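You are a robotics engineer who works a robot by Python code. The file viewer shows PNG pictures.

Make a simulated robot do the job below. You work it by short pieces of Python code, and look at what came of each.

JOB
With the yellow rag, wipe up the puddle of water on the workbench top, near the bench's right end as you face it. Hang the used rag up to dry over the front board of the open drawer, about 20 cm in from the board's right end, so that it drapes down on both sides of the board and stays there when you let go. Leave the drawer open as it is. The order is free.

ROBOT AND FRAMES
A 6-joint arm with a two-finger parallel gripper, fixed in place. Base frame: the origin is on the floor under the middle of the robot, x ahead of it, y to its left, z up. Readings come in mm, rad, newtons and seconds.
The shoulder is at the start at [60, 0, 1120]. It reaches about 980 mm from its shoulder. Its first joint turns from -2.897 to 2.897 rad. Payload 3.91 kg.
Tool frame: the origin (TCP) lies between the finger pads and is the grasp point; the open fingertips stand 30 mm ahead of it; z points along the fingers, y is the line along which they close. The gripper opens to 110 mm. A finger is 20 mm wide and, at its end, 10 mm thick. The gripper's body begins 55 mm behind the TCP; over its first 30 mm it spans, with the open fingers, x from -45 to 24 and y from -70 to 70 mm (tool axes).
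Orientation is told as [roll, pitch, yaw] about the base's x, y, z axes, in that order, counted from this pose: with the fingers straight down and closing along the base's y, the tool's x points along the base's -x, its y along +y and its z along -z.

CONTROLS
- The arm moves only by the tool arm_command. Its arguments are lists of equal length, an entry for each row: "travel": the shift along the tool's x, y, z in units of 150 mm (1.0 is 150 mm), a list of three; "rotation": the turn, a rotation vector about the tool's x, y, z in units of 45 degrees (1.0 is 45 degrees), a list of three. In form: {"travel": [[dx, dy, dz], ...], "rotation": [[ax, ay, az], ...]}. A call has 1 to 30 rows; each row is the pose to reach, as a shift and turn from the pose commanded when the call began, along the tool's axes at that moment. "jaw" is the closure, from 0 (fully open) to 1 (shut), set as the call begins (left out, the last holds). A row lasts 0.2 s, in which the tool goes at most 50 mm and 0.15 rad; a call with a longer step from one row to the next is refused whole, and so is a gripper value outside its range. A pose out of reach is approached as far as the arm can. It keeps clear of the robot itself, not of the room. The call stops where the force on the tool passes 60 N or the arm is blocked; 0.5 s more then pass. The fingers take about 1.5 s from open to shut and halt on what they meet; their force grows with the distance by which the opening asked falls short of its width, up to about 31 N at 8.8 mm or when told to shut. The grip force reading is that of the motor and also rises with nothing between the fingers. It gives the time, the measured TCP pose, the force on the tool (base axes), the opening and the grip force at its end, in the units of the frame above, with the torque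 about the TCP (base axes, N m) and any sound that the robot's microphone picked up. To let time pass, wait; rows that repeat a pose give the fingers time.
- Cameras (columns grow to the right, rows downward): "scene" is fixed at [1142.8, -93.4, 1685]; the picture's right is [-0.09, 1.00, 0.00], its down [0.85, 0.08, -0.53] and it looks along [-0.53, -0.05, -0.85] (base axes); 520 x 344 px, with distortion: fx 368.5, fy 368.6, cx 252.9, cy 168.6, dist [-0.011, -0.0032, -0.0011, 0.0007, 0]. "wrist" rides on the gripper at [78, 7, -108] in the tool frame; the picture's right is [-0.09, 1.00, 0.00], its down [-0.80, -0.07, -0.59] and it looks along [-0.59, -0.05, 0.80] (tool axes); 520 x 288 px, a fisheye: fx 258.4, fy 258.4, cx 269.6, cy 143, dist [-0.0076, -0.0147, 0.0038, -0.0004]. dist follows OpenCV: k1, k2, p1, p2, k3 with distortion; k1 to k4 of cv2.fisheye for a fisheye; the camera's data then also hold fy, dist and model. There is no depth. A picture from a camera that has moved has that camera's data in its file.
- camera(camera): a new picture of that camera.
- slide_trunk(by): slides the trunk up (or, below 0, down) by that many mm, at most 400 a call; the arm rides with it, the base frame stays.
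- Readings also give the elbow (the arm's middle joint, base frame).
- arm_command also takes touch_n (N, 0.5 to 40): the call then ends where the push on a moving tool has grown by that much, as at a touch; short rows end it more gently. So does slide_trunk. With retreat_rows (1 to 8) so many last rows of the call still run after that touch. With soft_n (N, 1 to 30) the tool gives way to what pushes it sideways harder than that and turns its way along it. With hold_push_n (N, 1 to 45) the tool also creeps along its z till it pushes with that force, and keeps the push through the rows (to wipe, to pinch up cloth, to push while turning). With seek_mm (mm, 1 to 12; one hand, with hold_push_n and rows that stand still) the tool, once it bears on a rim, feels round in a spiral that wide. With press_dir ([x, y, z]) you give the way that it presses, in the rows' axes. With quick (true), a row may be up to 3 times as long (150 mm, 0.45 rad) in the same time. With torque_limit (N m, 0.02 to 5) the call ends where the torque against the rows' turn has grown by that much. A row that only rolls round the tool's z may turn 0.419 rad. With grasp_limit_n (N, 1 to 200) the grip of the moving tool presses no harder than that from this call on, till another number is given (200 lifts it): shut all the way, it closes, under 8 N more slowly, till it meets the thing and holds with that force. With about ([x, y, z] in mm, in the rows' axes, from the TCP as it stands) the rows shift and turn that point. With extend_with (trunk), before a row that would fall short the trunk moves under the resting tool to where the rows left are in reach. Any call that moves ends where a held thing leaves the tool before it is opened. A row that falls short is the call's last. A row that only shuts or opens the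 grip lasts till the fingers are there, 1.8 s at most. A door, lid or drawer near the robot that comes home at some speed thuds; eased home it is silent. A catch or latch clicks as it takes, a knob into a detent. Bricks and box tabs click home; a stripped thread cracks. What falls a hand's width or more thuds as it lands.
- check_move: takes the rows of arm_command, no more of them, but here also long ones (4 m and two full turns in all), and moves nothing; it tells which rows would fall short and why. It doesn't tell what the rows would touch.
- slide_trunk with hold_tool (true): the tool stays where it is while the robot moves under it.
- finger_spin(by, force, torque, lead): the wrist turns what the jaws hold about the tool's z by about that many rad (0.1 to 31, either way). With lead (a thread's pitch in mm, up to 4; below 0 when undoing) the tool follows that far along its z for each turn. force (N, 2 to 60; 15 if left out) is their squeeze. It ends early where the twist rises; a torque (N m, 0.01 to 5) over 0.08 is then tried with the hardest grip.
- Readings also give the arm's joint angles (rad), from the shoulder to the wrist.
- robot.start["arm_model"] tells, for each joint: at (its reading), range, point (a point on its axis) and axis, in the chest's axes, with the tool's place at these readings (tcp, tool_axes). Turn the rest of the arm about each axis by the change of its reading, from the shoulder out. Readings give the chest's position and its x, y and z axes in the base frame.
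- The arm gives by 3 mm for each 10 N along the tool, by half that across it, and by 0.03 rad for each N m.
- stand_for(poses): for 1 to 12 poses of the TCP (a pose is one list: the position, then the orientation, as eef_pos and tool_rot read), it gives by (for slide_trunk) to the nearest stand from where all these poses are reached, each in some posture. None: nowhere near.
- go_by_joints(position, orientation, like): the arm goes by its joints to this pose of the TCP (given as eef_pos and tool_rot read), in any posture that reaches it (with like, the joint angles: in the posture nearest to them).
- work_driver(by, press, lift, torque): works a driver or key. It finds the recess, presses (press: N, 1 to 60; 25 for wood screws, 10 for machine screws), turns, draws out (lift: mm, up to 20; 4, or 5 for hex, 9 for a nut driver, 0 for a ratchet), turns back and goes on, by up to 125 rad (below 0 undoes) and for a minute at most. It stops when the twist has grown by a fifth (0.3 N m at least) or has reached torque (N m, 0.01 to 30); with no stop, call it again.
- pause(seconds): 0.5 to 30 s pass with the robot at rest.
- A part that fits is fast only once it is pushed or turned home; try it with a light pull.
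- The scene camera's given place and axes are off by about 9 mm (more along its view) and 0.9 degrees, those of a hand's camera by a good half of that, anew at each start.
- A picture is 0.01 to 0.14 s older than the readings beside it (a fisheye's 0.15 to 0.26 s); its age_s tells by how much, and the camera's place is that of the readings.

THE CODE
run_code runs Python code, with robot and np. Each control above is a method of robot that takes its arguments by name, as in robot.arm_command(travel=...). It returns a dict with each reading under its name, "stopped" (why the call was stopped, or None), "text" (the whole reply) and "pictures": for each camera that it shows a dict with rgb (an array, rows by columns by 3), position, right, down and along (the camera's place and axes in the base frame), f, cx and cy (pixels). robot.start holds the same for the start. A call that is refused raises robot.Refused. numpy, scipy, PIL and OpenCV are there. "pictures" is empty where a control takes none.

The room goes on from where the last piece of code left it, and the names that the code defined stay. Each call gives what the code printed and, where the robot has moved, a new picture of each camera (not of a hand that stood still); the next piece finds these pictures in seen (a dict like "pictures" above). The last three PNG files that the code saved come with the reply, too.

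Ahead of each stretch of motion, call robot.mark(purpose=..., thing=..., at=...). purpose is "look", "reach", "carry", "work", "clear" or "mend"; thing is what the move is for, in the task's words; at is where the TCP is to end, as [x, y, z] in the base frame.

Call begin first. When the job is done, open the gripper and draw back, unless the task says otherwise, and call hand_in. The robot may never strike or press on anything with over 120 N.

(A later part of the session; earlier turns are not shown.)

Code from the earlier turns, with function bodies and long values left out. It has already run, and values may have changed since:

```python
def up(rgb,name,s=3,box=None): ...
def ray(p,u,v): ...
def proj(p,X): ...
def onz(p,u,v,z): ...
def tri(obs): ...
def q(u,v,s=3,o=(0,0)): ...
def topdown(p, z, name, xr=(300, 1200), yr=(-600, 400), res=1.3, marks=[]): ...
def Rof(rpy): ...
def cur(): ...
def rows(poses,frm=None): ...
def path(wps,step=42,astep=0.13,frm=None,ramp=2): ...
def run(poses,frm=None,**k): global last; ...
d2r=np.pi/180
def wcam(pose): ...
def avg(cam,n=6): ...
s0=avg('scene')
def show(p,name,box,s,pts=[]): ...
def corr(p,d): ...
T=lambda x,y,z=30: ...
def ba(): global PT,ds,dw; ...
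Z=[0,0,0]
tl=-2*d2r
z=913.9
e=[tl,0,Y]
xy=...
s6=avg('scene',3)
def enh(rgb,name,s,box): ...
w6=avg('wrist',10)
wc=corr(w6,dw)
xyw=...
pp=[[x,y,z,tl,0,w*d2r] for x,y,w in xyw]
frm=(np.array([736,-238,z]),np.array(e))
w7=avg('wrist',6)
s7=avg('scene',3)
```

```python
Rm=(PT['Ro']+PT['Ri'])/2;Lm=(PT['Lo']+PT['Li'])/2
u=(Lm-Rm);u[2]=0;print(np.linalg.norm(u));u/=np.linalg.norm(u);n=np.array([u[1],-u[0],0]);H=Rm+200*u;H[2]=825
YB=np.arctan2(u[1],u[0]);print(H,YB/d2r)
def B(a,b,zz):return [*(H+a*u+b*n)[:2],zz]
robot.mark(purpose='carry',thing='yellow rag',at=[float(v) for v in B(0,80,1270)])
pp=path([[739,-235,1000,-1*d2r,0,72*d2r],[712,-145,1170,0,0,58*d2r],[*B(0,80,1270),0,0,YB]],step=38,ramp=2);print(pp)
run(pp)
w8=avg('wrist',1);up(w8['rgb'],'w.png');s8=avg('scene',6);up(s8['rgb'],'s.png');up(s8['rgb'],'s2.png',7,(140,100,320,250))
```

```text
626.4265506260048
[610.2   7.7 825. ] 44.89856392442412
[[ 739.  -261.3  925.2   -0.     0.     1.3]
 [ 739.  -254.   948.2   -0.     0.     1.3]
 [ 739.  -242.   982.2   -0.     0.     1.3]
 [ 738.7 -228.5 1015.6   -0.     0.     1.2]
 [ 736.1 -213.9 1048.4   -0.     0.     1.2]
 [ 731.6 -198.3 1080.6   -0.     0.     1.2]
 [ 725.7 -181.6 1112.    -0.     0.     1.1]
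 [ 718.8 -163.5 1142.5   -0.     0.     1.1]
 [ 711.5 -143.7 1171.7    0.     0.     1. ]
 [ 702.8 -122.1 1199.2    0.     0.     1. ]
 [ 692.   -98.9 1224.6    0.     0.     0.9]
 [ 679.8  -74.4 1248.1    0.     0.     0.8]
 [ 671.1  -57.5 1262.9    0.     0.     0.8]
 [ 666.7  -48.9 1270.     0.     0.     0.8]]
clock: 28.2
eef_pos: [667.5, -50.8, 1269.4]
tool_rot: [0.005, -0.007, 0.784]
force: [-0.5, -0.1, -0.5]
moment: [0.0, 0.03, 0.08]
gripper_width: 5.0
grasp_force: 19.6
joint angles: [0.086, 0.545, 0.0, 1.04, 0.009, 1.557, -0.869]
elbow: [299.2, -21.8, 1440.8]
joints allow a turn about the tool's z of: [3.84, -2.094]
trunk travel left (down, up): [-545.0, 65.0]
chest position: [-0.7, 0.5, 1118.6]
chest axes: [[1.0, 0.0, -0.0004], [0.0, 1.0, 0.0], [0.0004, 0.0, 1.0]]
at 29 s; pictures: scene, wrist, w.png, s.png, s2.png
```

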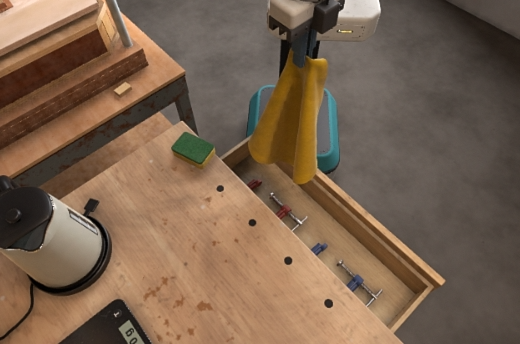

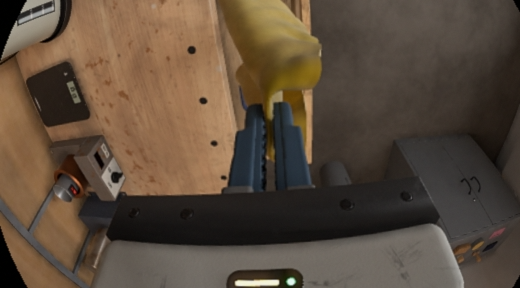

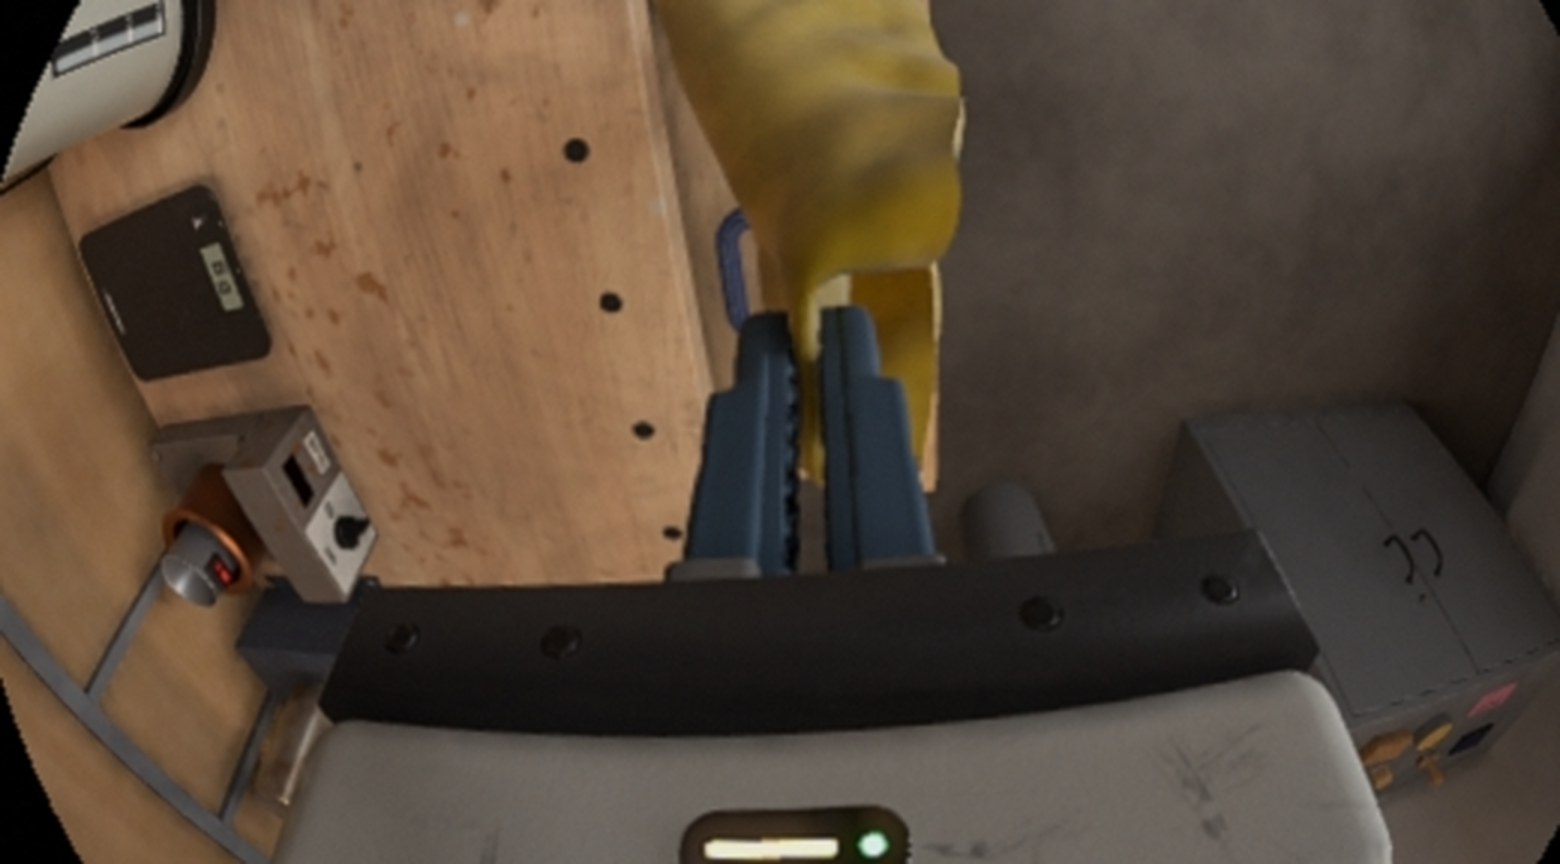

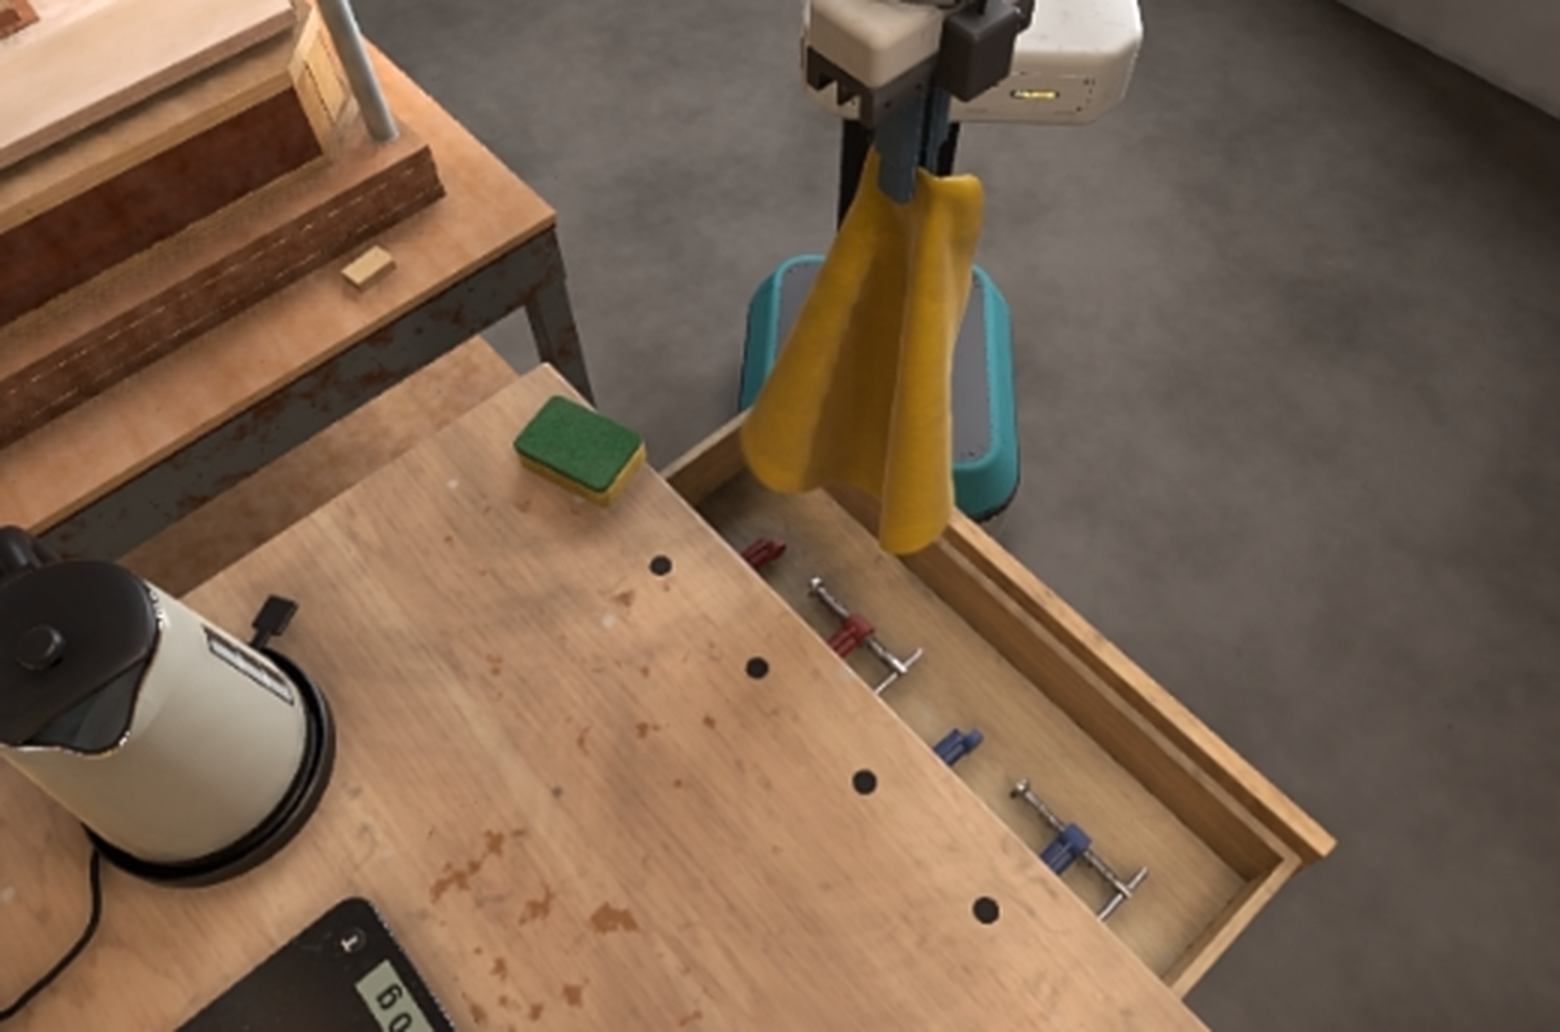

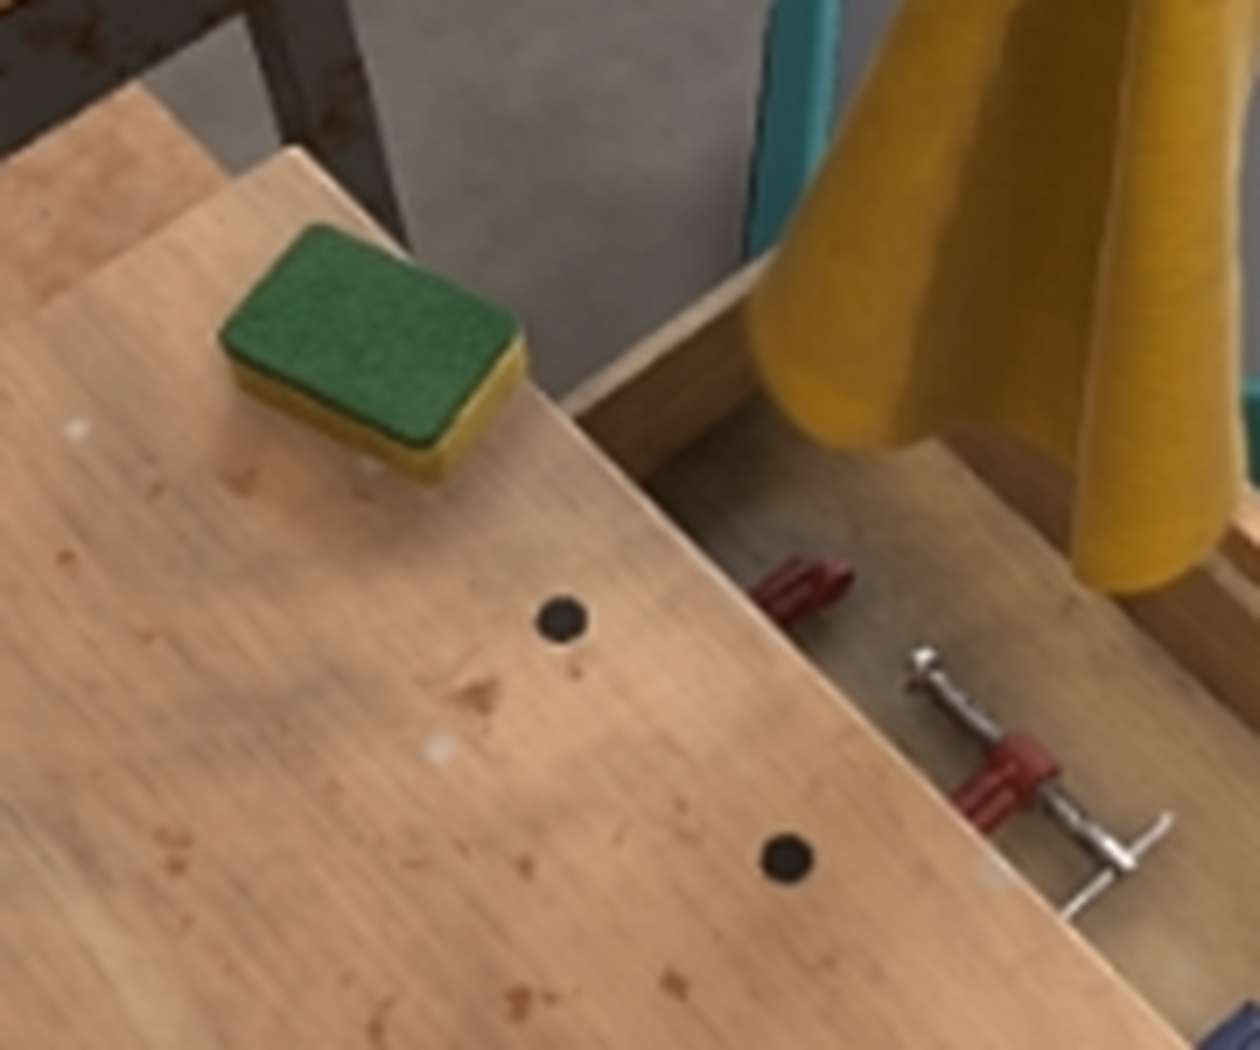

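```python
s8=avg('scene',12)
box=(150,160,240,230)
a=s0['rgb'][box[1]:box[3],box[0]:box[2]].astype(float);b=s8['rgb'][box[1]:box[3],box[0]:box[2]].astype(float)
r=b/a;r/=np.median(r,axis=(0,1))
ch=lambda x:np.clip((x[...,2]/x[...,0]-0.55)/0.25*255,0,255)
im=np.concatenate([np.concatenate([np.clip((a-90)*2.2,0,255),np.clip((b-90)*2.2,0,255)],1),np.concatenate([np.clip((r-1)*500+128,0,255),np.repeat(ch(b)[...,None],3,2)],1)],0).astype(np.uint8)
up(im,'cmp.png',7)
sc=corr(s8,ds)
show(sc,'s.png',(200,0,400,240),5,[B(0,80,zz) for zz in (1240,1140,1040,970,870)]+[B(0,0,825)]+[B(a_,80,960) for a_ in(-100,100)])
```

```text
at 31 s; pictures: cmp.png, s.png
```

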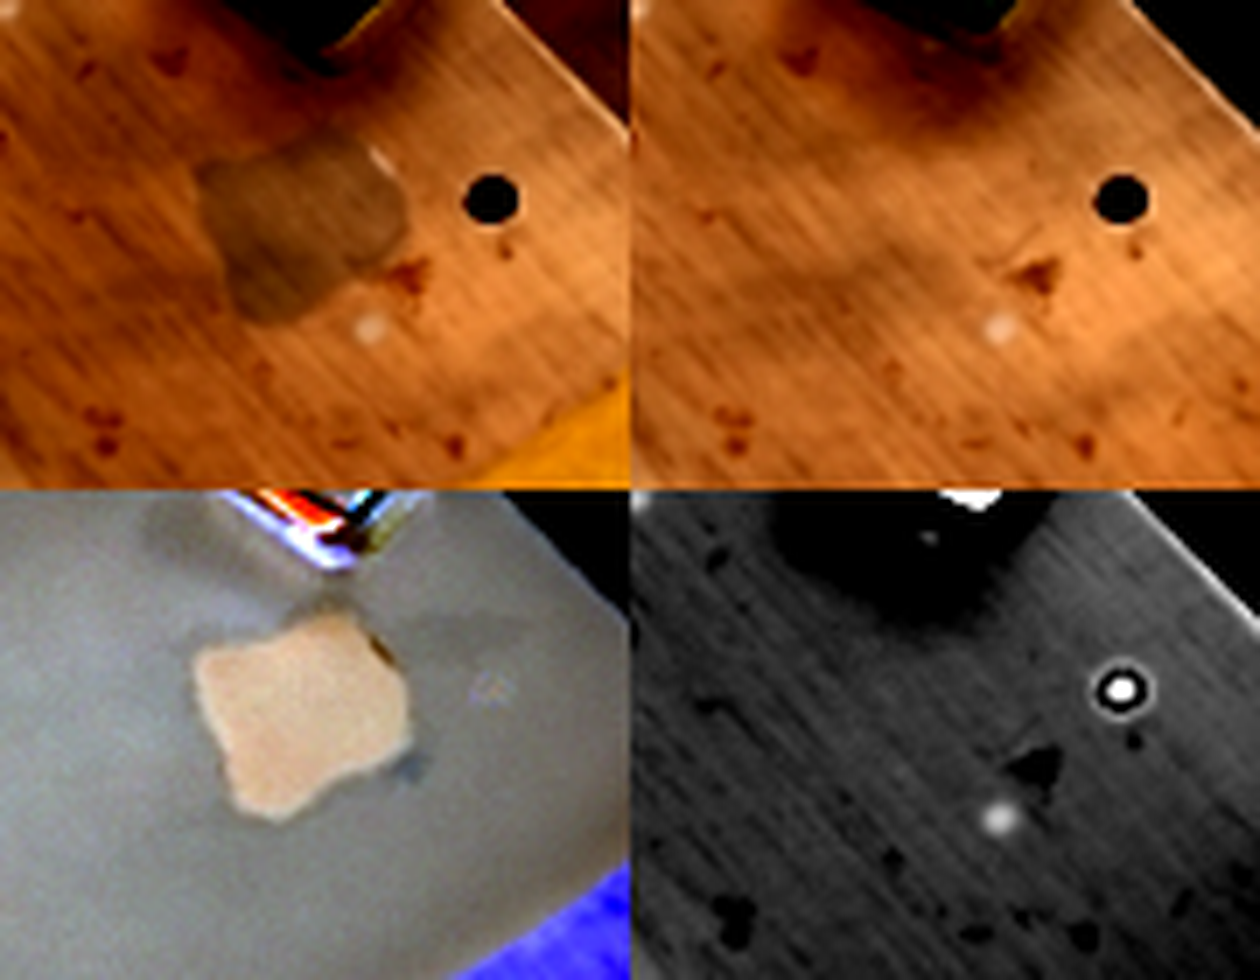

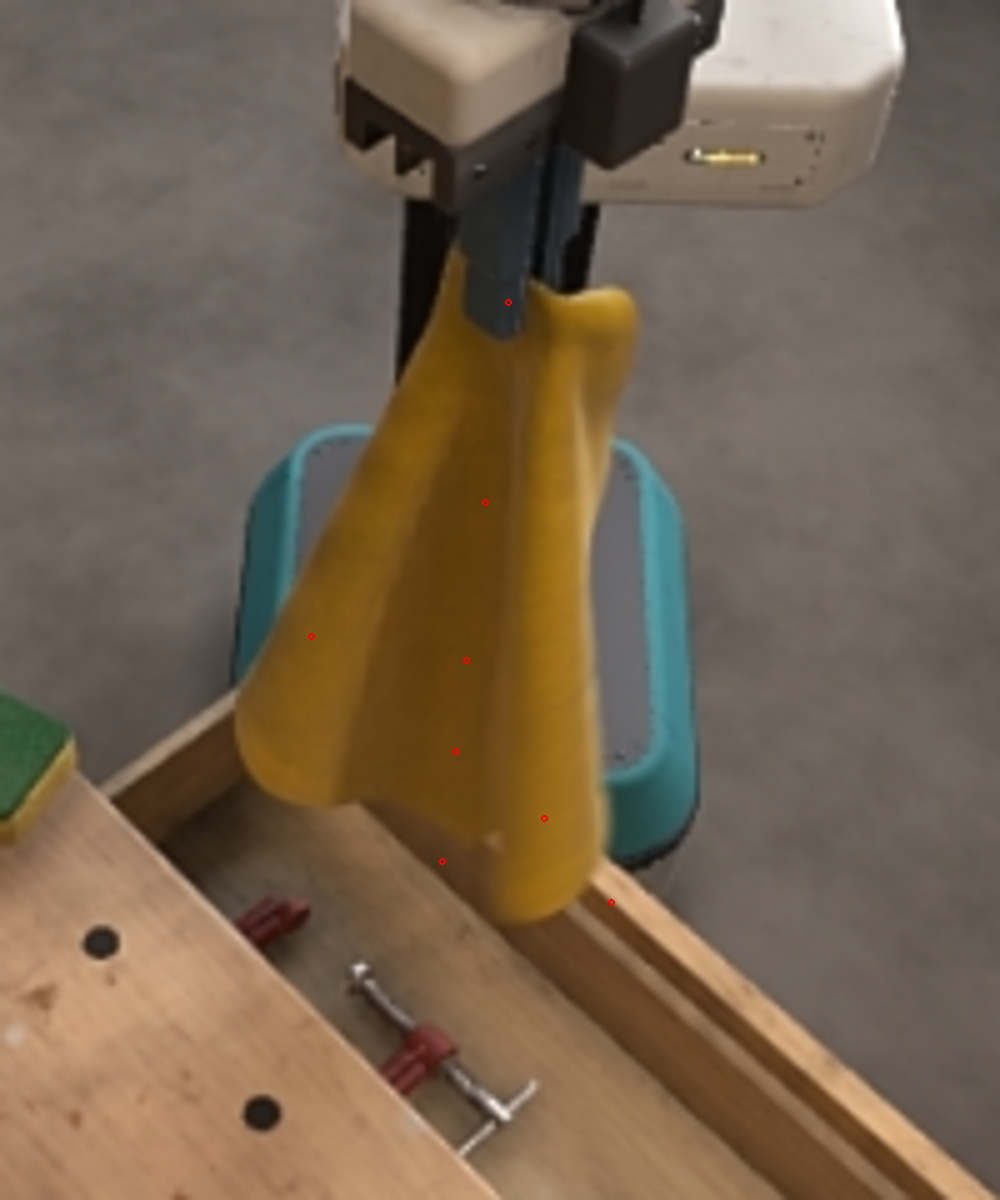

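```python
robot.mark(purpose='carry',thing='yellow rag',at=[float(v) for v in B(0,-110,780)])
E=[0,0,YB]
pp=path([[*B(0,95,1180),*E],[*B(0,88,1090),*E],[*B(0,55,1035),*E],[*B(0,10,1015),*E]],step=30,ramp=1);print(pp)
run(pp)
w9=avg('wrist',1);up(w9['rgb'],'w.png');s9=avg('scene',3);show(corr(s9,ds),'s.png',(200,60,420,280),5,[H])
```

```text
[[ 670.1  -53.2 1255.     0.    -0.     0.8]
 [ 674.4  -57.  1226.     0.    -0.     0.8]
 [ 676.9  -59.2 1196.6    0.    -0.     0.8]
 [ 677.1  -59.5 1167.     0.     0.     0.8]
 [ 676.1  -58.4 1137.5    0.     0.     0.8]
 [ 674.1  -56.4 1108.     0.     0.     0.8]
 [ 670.3  -52.6 1078.9    0.     0.     0.8]
 [ 660.5  -42.8 1052.9    0.     0.     0.8]
 [ 646.   -28.2 1031.8    0.     0.     0.8]
 [ 627.4   -9.5 1018.7    0.     0.     0.8]
 [ 617.3    0.6 1015.     0.     0.     0.8]]
clock: 33.7
eef_pos: [617.8, 2.7, 1013.7]
tool_rot: [-0.001, 0.003, 0.78]
force: [-0.3, 0.4, -0.5]
moment: [-0.01, -0.02, 0.06]
gripper_width: 5.0
grasp_force: 20.0
joint angles: [-0.005, 0.585, 0.0, 1.695, 0.0, 0.862, -0.775]
elbow: [310.1, 2.3, 1432.6]
joints allow a turn about the tool's z of: [3.665, -2.094]
trunk travel left (down, up): [-545.0, 65.0]
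chest position: [-0.9, 0.6, 1118.6]
chest axes: [[1.0, 0.0, -0.0002], [0.0, 1.0, -0.0002], [0.0002, 0.0002, 1.0]]
at 34 s; pictures: scene, wrist, w.png, s.png
```

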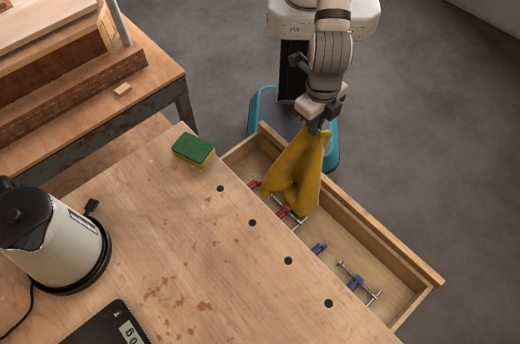

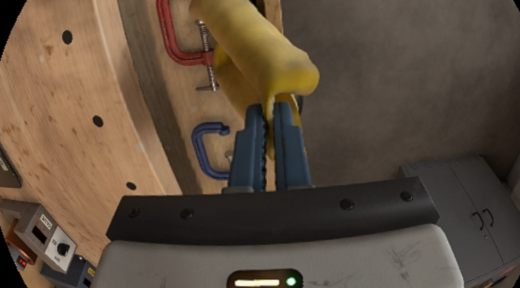

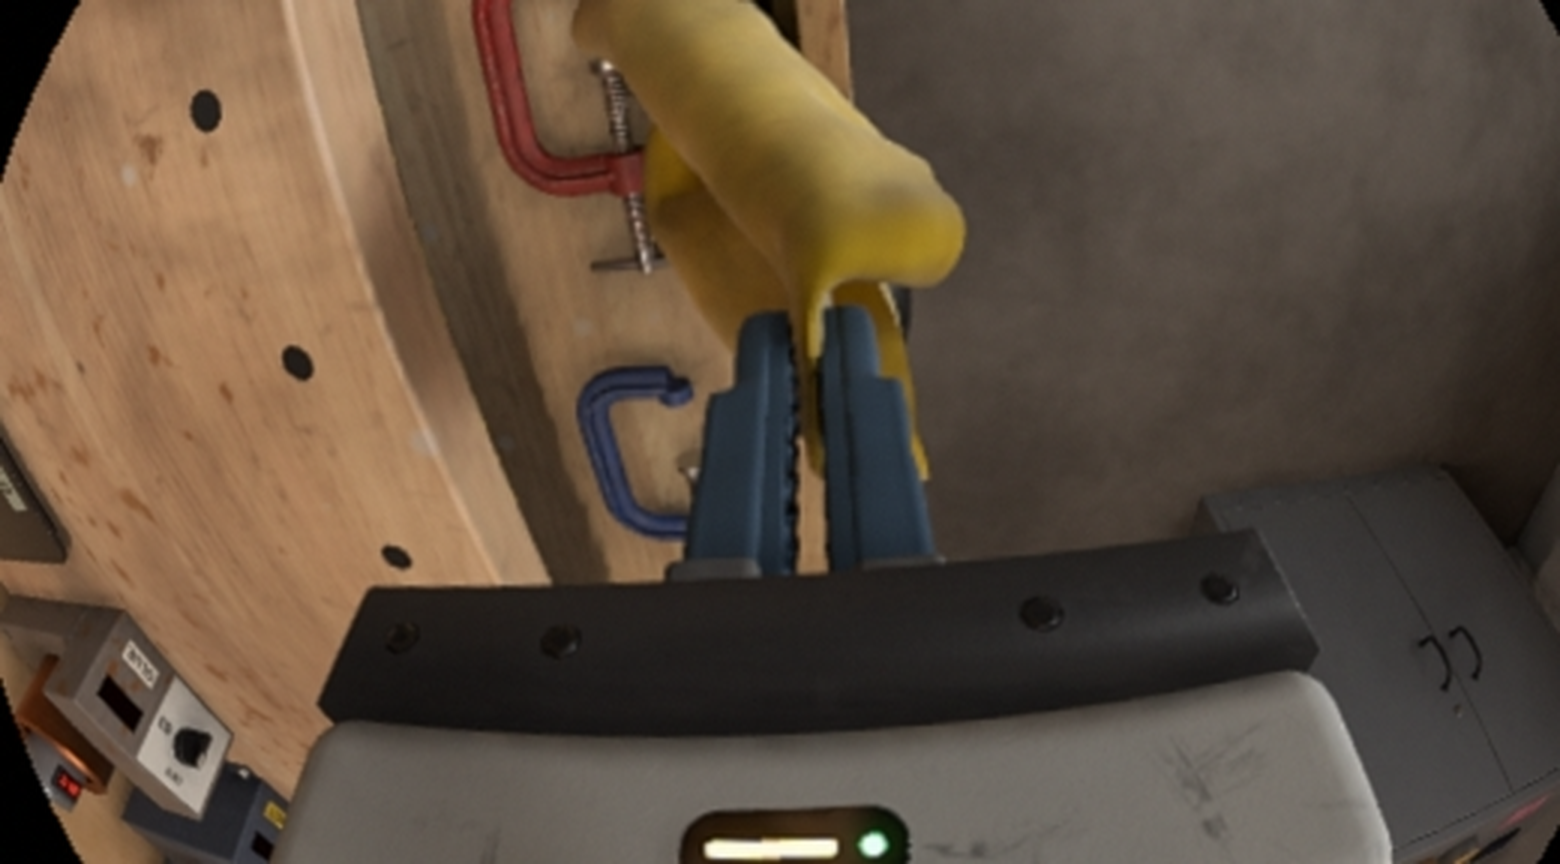

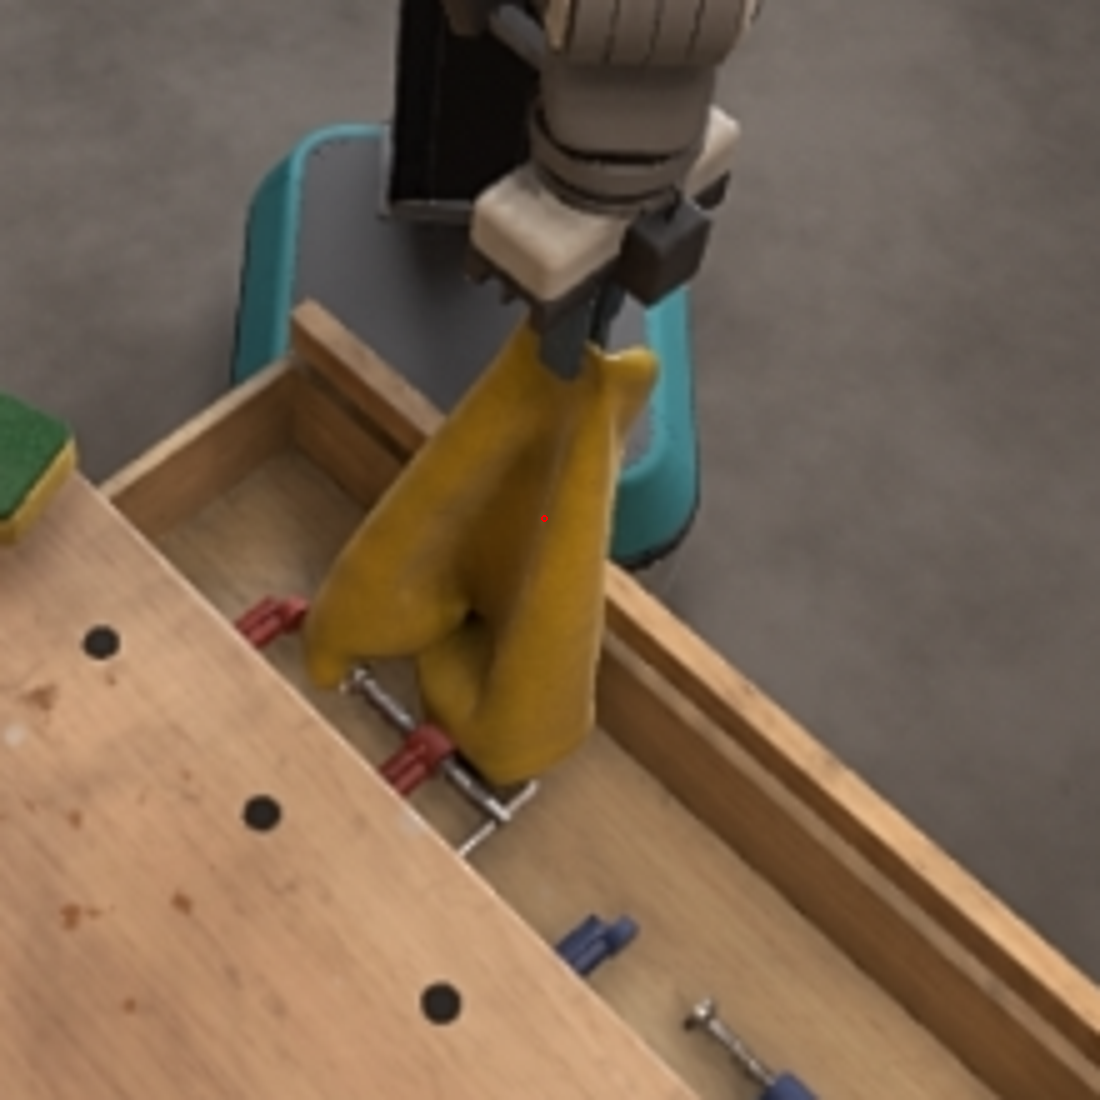

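```python
def arc(phi,r,roll):
    tip=np.array(B(0,-r*np.sin(phi*d2r),830+r*np.cos(phi*d2r)));ee=[roll*d2r,0,YB]
    return [*(tip-30*Rof(ee)[:,2]),*ee]
pp=path([arc(20,154,-6),arc(45,154,-14),arc(70,153,-22),arc(95,152,-29),arc(115,150,-33)],step=30,ramp=1);print(pp)
print(robot.check_move(**rows(pp))['text'])
robot.mark(purpose='carry',thing='yellow rag',at=[float(v) for v in pp[-1][:3]])
run(pp)
w10=avg('wrist',1);up(w10['rgb'],'w.png');s10=avg('scene',3);show(corr(s10,ds),'s.png',(200,60,420,280),5,[H])
```

```text
[[ 606.9   12.9 1013.1   -0.     0.     0.8]
 [ 585.4   33.2 1009.    -0.1    0.     0.8]
 [ 564.5   53.4 1001.9   -0.1    0.     0.8]
 [ 545.9   72.2  988.1   -0.2    0.     0.8]
 [ 529.4   88.8  969.5   -0.2    0.     0.8]
 [ 515.1  103.2  947.5   -0.3    0.     0.8]
 [ 504.   114.3  922.2   -0.4    0.     0.8]
 [ 497.8  120.5  893.7   -0.4    0.     0.8]
 [ 494.1  124.3  864.3   -0.5    0.     0.8]
 [ 493.4  125.   834.4   -0.5    0.     0.8]
 [ 498.6  119.7  805.5   -0.6    0.     0.8]
 [ 502.7  115.6  791.8   -0.6    0.     0.8]]
every row is in reach
clock: 37.5
eef_pos: [504.5, 116.1, 794.4]
tool_rot: [-0.571, -0.002, 0.788]
force: [0.5, -0.1, 0.6]
moment: [0.04, 0.03, 0.04]
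gripper_width: 5.0
grasp_force: 19.3
joint angles: [-0.489, 0.922, 0.0, 2.128, -1.724, 0.55, 1.403]
elbow: [361.7, 159.3, 1330.9]
joints allow a turn about the tool's z of: [1.571, -4.363]
trunk travel left (down, up): [-545.0, 65.0]
chest position: [-0.9, 0.3, 1118.7]
chest axes: [[1.0, 0.0, -0.0002], [0.0, 1.0, 0.0002], [0.0002, -0.0002, 1.0]]
at 38 s; pictures: scene, wrist, w.png, s.png
```

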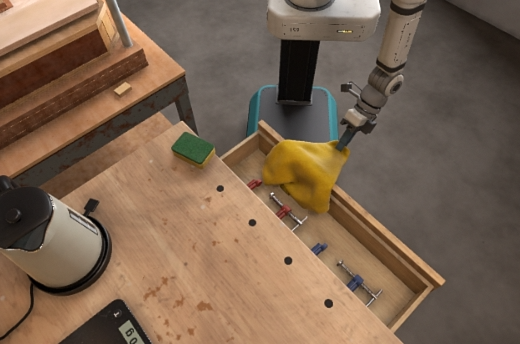

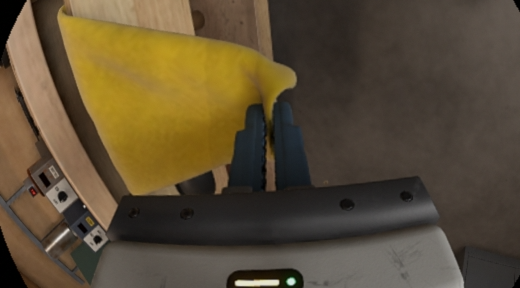

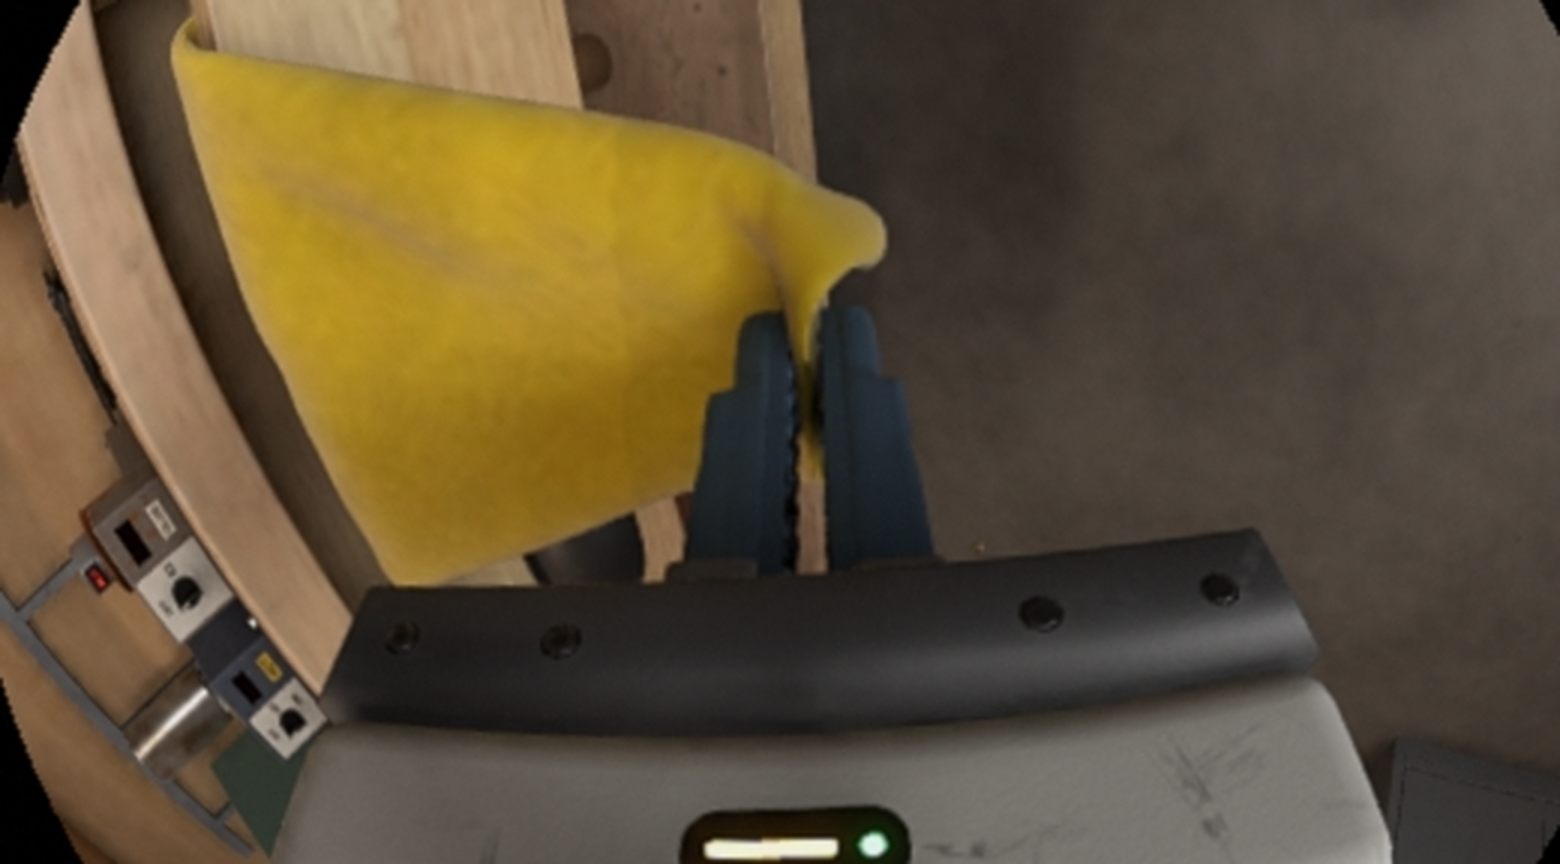

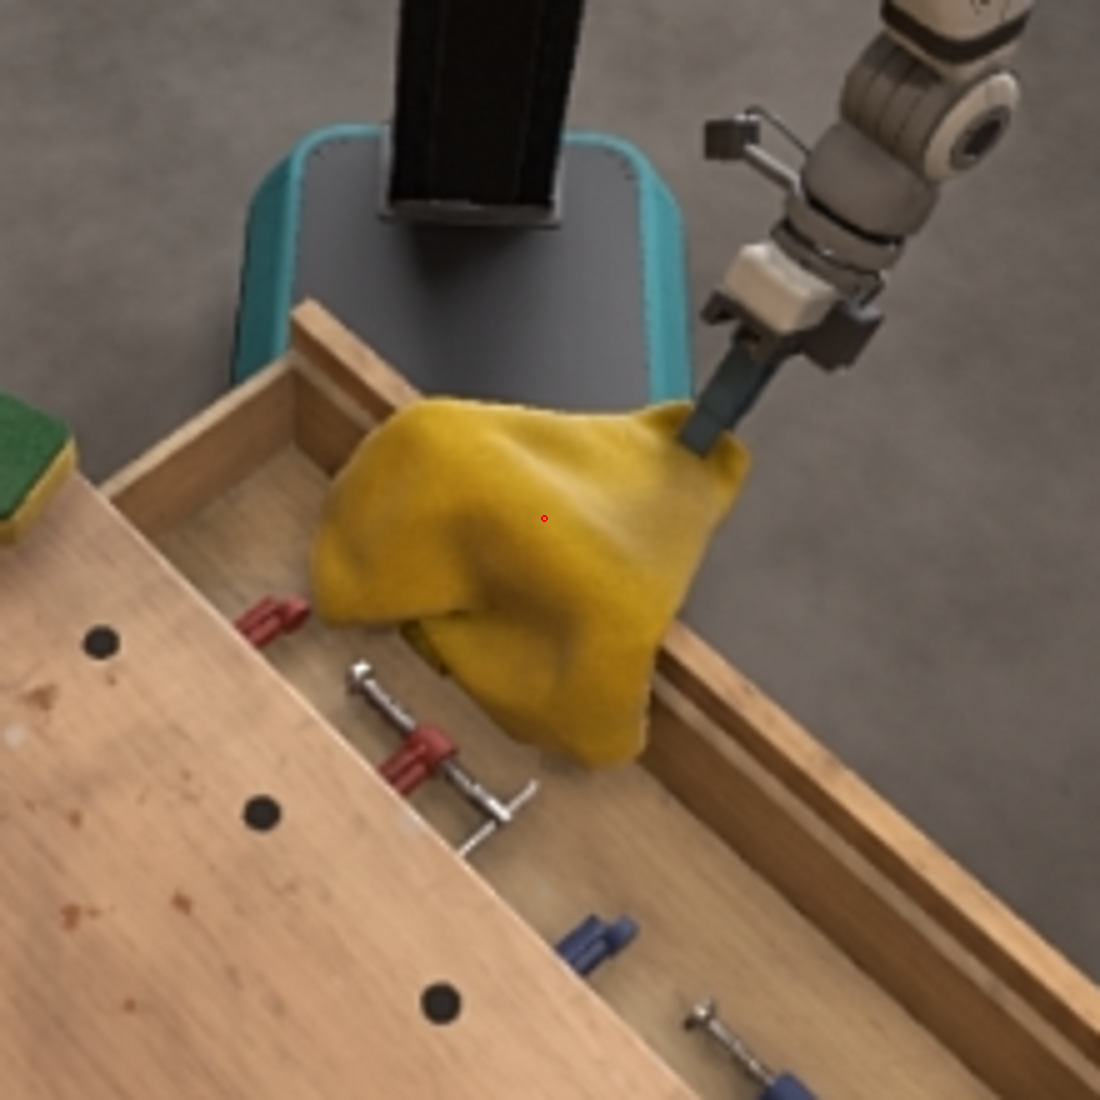

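```python
pp=path([arc(132,153,-33),arc(150,155,-33)],step=28,ramp=1);print(pp)
print(robot.check_move(**rows(pp))['text'])
robot.mark(purpose='carry',thing='yellow rag',at=[float(v) for v in pp[-1][:3]])
run(pp)
robot.mark(purpose='clear',thing='yellow rag',at=[float(v) for v in pp[-1][:3]])
last=robot.arm_command(travel=[Z],rotation=[Z],jaw=0.55);print(last['text'])
w11=avg('wrist',1);up(w11['rgb'],'w.png');s11=avg('scene',3);show(corr(s11,ds),'s.png',(200,60,420,280),5,[H])
```

```text
[[507.  112.9 783.2  -0.6  -0.    0.8]
 [514.2 104.5 762.   -0.6  -0.    0.8]
 [524.   93.9 743.1  -0.6   0.    0.8]
 [536.8  81.1 727.5  -0.6   0.    0.8]
 [544.   74.2 720.9  -0.6   0.    0.8]]
every row is in reach
clock: 39.7
eef_pos: [542.2, 74.6, 722.6]
tool_rot: [-0.571, -0.001, 0.784]
force: [-0.1, 0.0, -0.6]
moment: [0.07, 0.01, -0.02]
gripper_width: 5.0
grasp_force: 19.5
joint angles: [-0.361, 1.115, 0.0, 1.977, -1.925, 0.552, 1.489]
elbow: [414.5, 133.1, 1260.1]
joints allow a turn about the tool's z of: [1.396, -4.363]
trunk travel left (down, up): [-545.0, 65.0]
chest position: [-0.8, 0.6, 1118.6]
chest axes: [[1.0, 0.0, -0.0002], [0.0, 1.0, -0.0001], [0.0002, 0.0001, 1.0]]
clock: 40.7
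eef_pos: [542.1, 74.3, 722.7]
tool_rot: [-0.578, -0.004, 0.779]
force: [0.1, -0.1, 0.2]
mean force: [-0.09, -0.22, 0.27]
moment: [-0.02, -0.01, -0.01]
gripper_width: 49.3
grasp_force: 0.0
joint angles: [-0.363, 1.117, 0.0, 1.977, -1.925, 0.562, 1.497]
elbow: [411.0, 130.8, 1260.2]
joints allow a turn about the tool's z of: [1.396, -4.363]
trunk travel left (down, up): [-545.0, 65.0]
chest position: [-0.9, 0.5, 1118.6]
chest axes: [[1.0, 0.0, -0.0002], [0.0, 1.0, 0.0], [0.0002, 0.0, 1.0]]
at 41 s; pictures: scene, wrist, w.png, s.png
```

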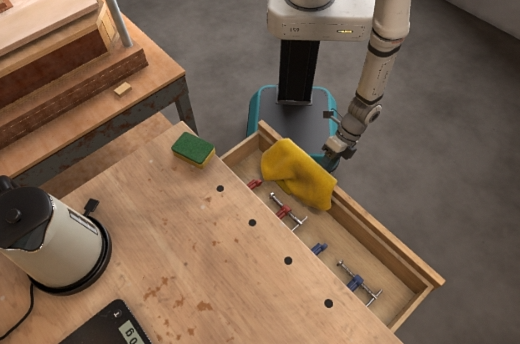

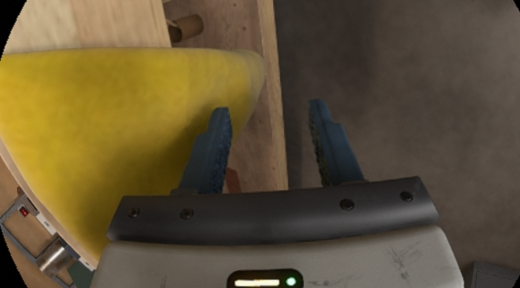

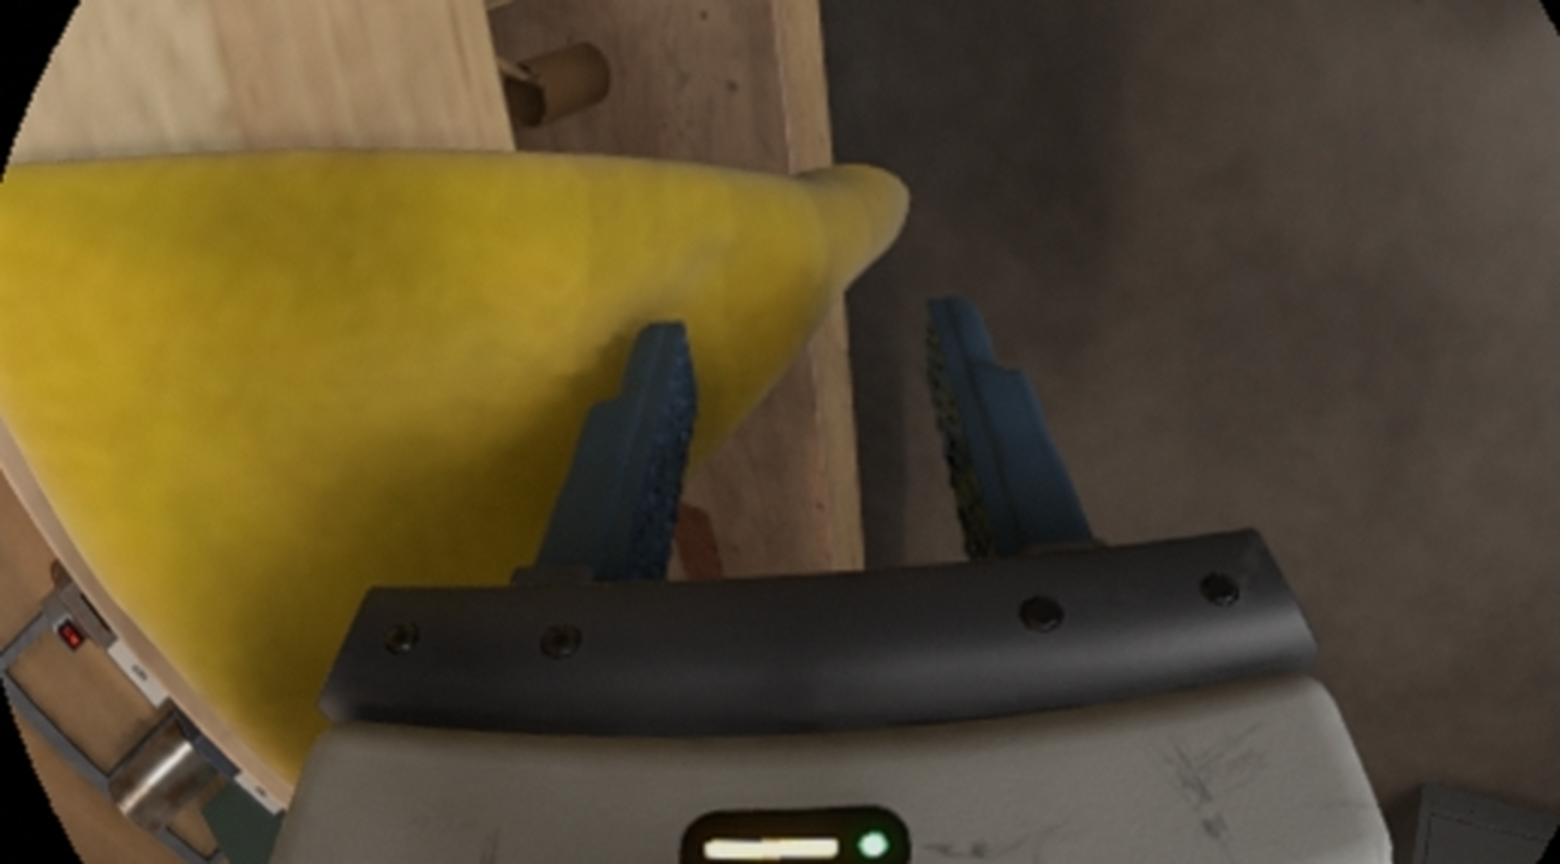

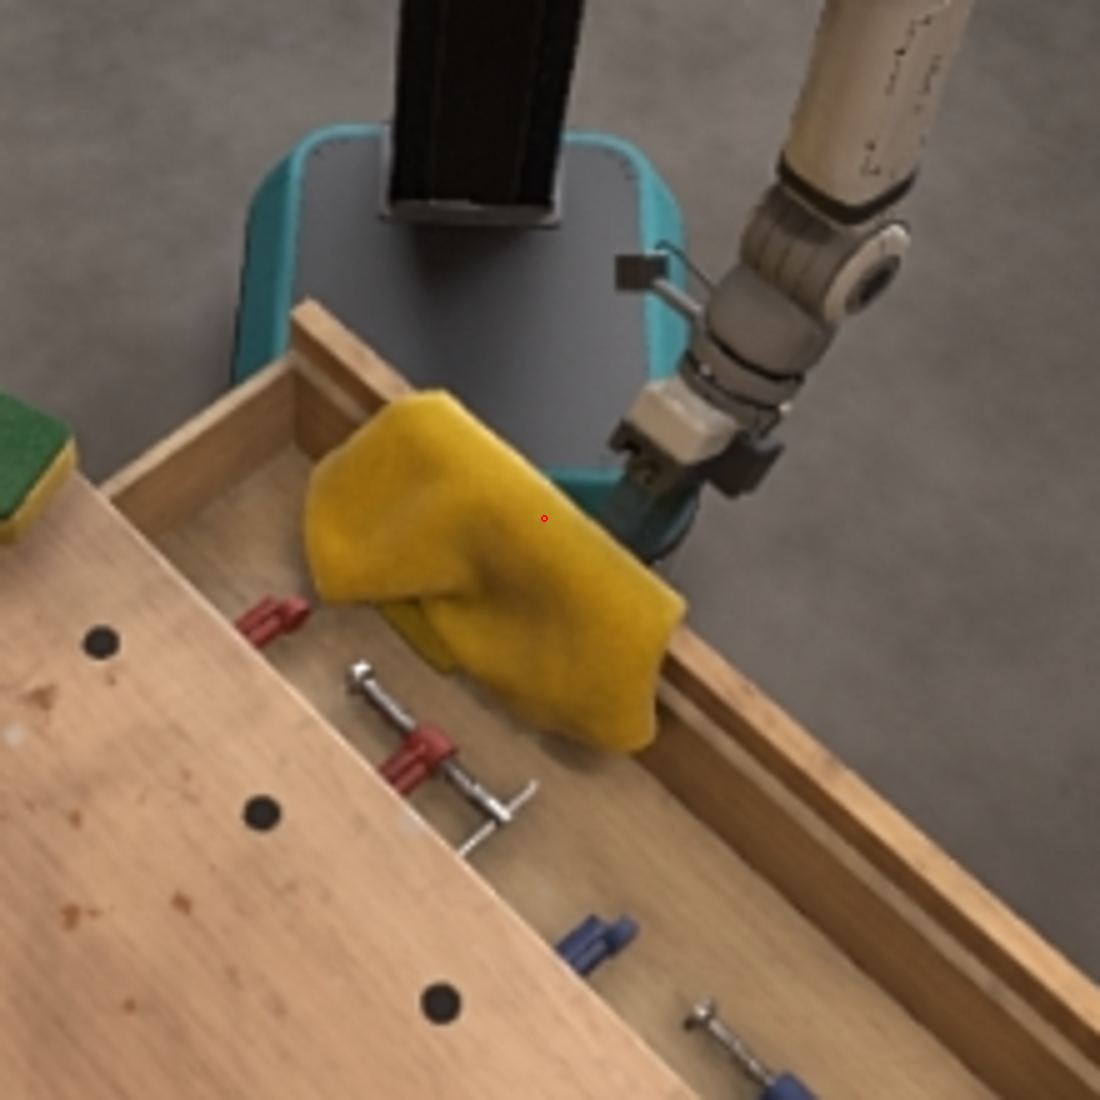

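```python
E2=[-33*d2r,0,YB]
pp=path([[*B(0,-160,770),*E2],[*B(0,-225,860),*E2]],step=40,ramp=1)
print(robot.check_move(**rows(pp))['text'])
robot.mark(purpose='clear',thing='yellow rag',at=[float(v) for v in pp[-1][:3]])
run(pp,jaw=0)
w12=avg('wrist',2);up(w12['rgb'],'w.png');s12=avg('scene',6);show(corr(s12,ds),'s.png',(130,80,460,300),4,[H])
```

```text
every row is in reach
clock: 45.1
eef_pos: [450.1, 169.9, 860.1]
tool_rot: [-0.575, 0.004, 0.787]
force: [-0.7, -0.4, -0.8]
moment: [-0.01, -0.02, -0.03]
gripper_width: 109.5
grasp_force: 0.1
joint angles: [-0.67, 0.742, 0.0, 2.227, -1.419, 0.578, 1.251]
elbow: [294.1, 185.2, 1391.3]
joints allow a turn about the tool's z of: [1.745, -4.189]
trunk travel left (down, up): [-545.0, 65.0]
chest position: [-0.9, 0.6, 1118.6]
chest axes: [[1.0, 0.0, -0.0002], [0.0, 1.0, -0.0001], [0.0002, 0.0001, 1.0]]
at 45 s; pictures: scene, wrist, w.png, s.png
```

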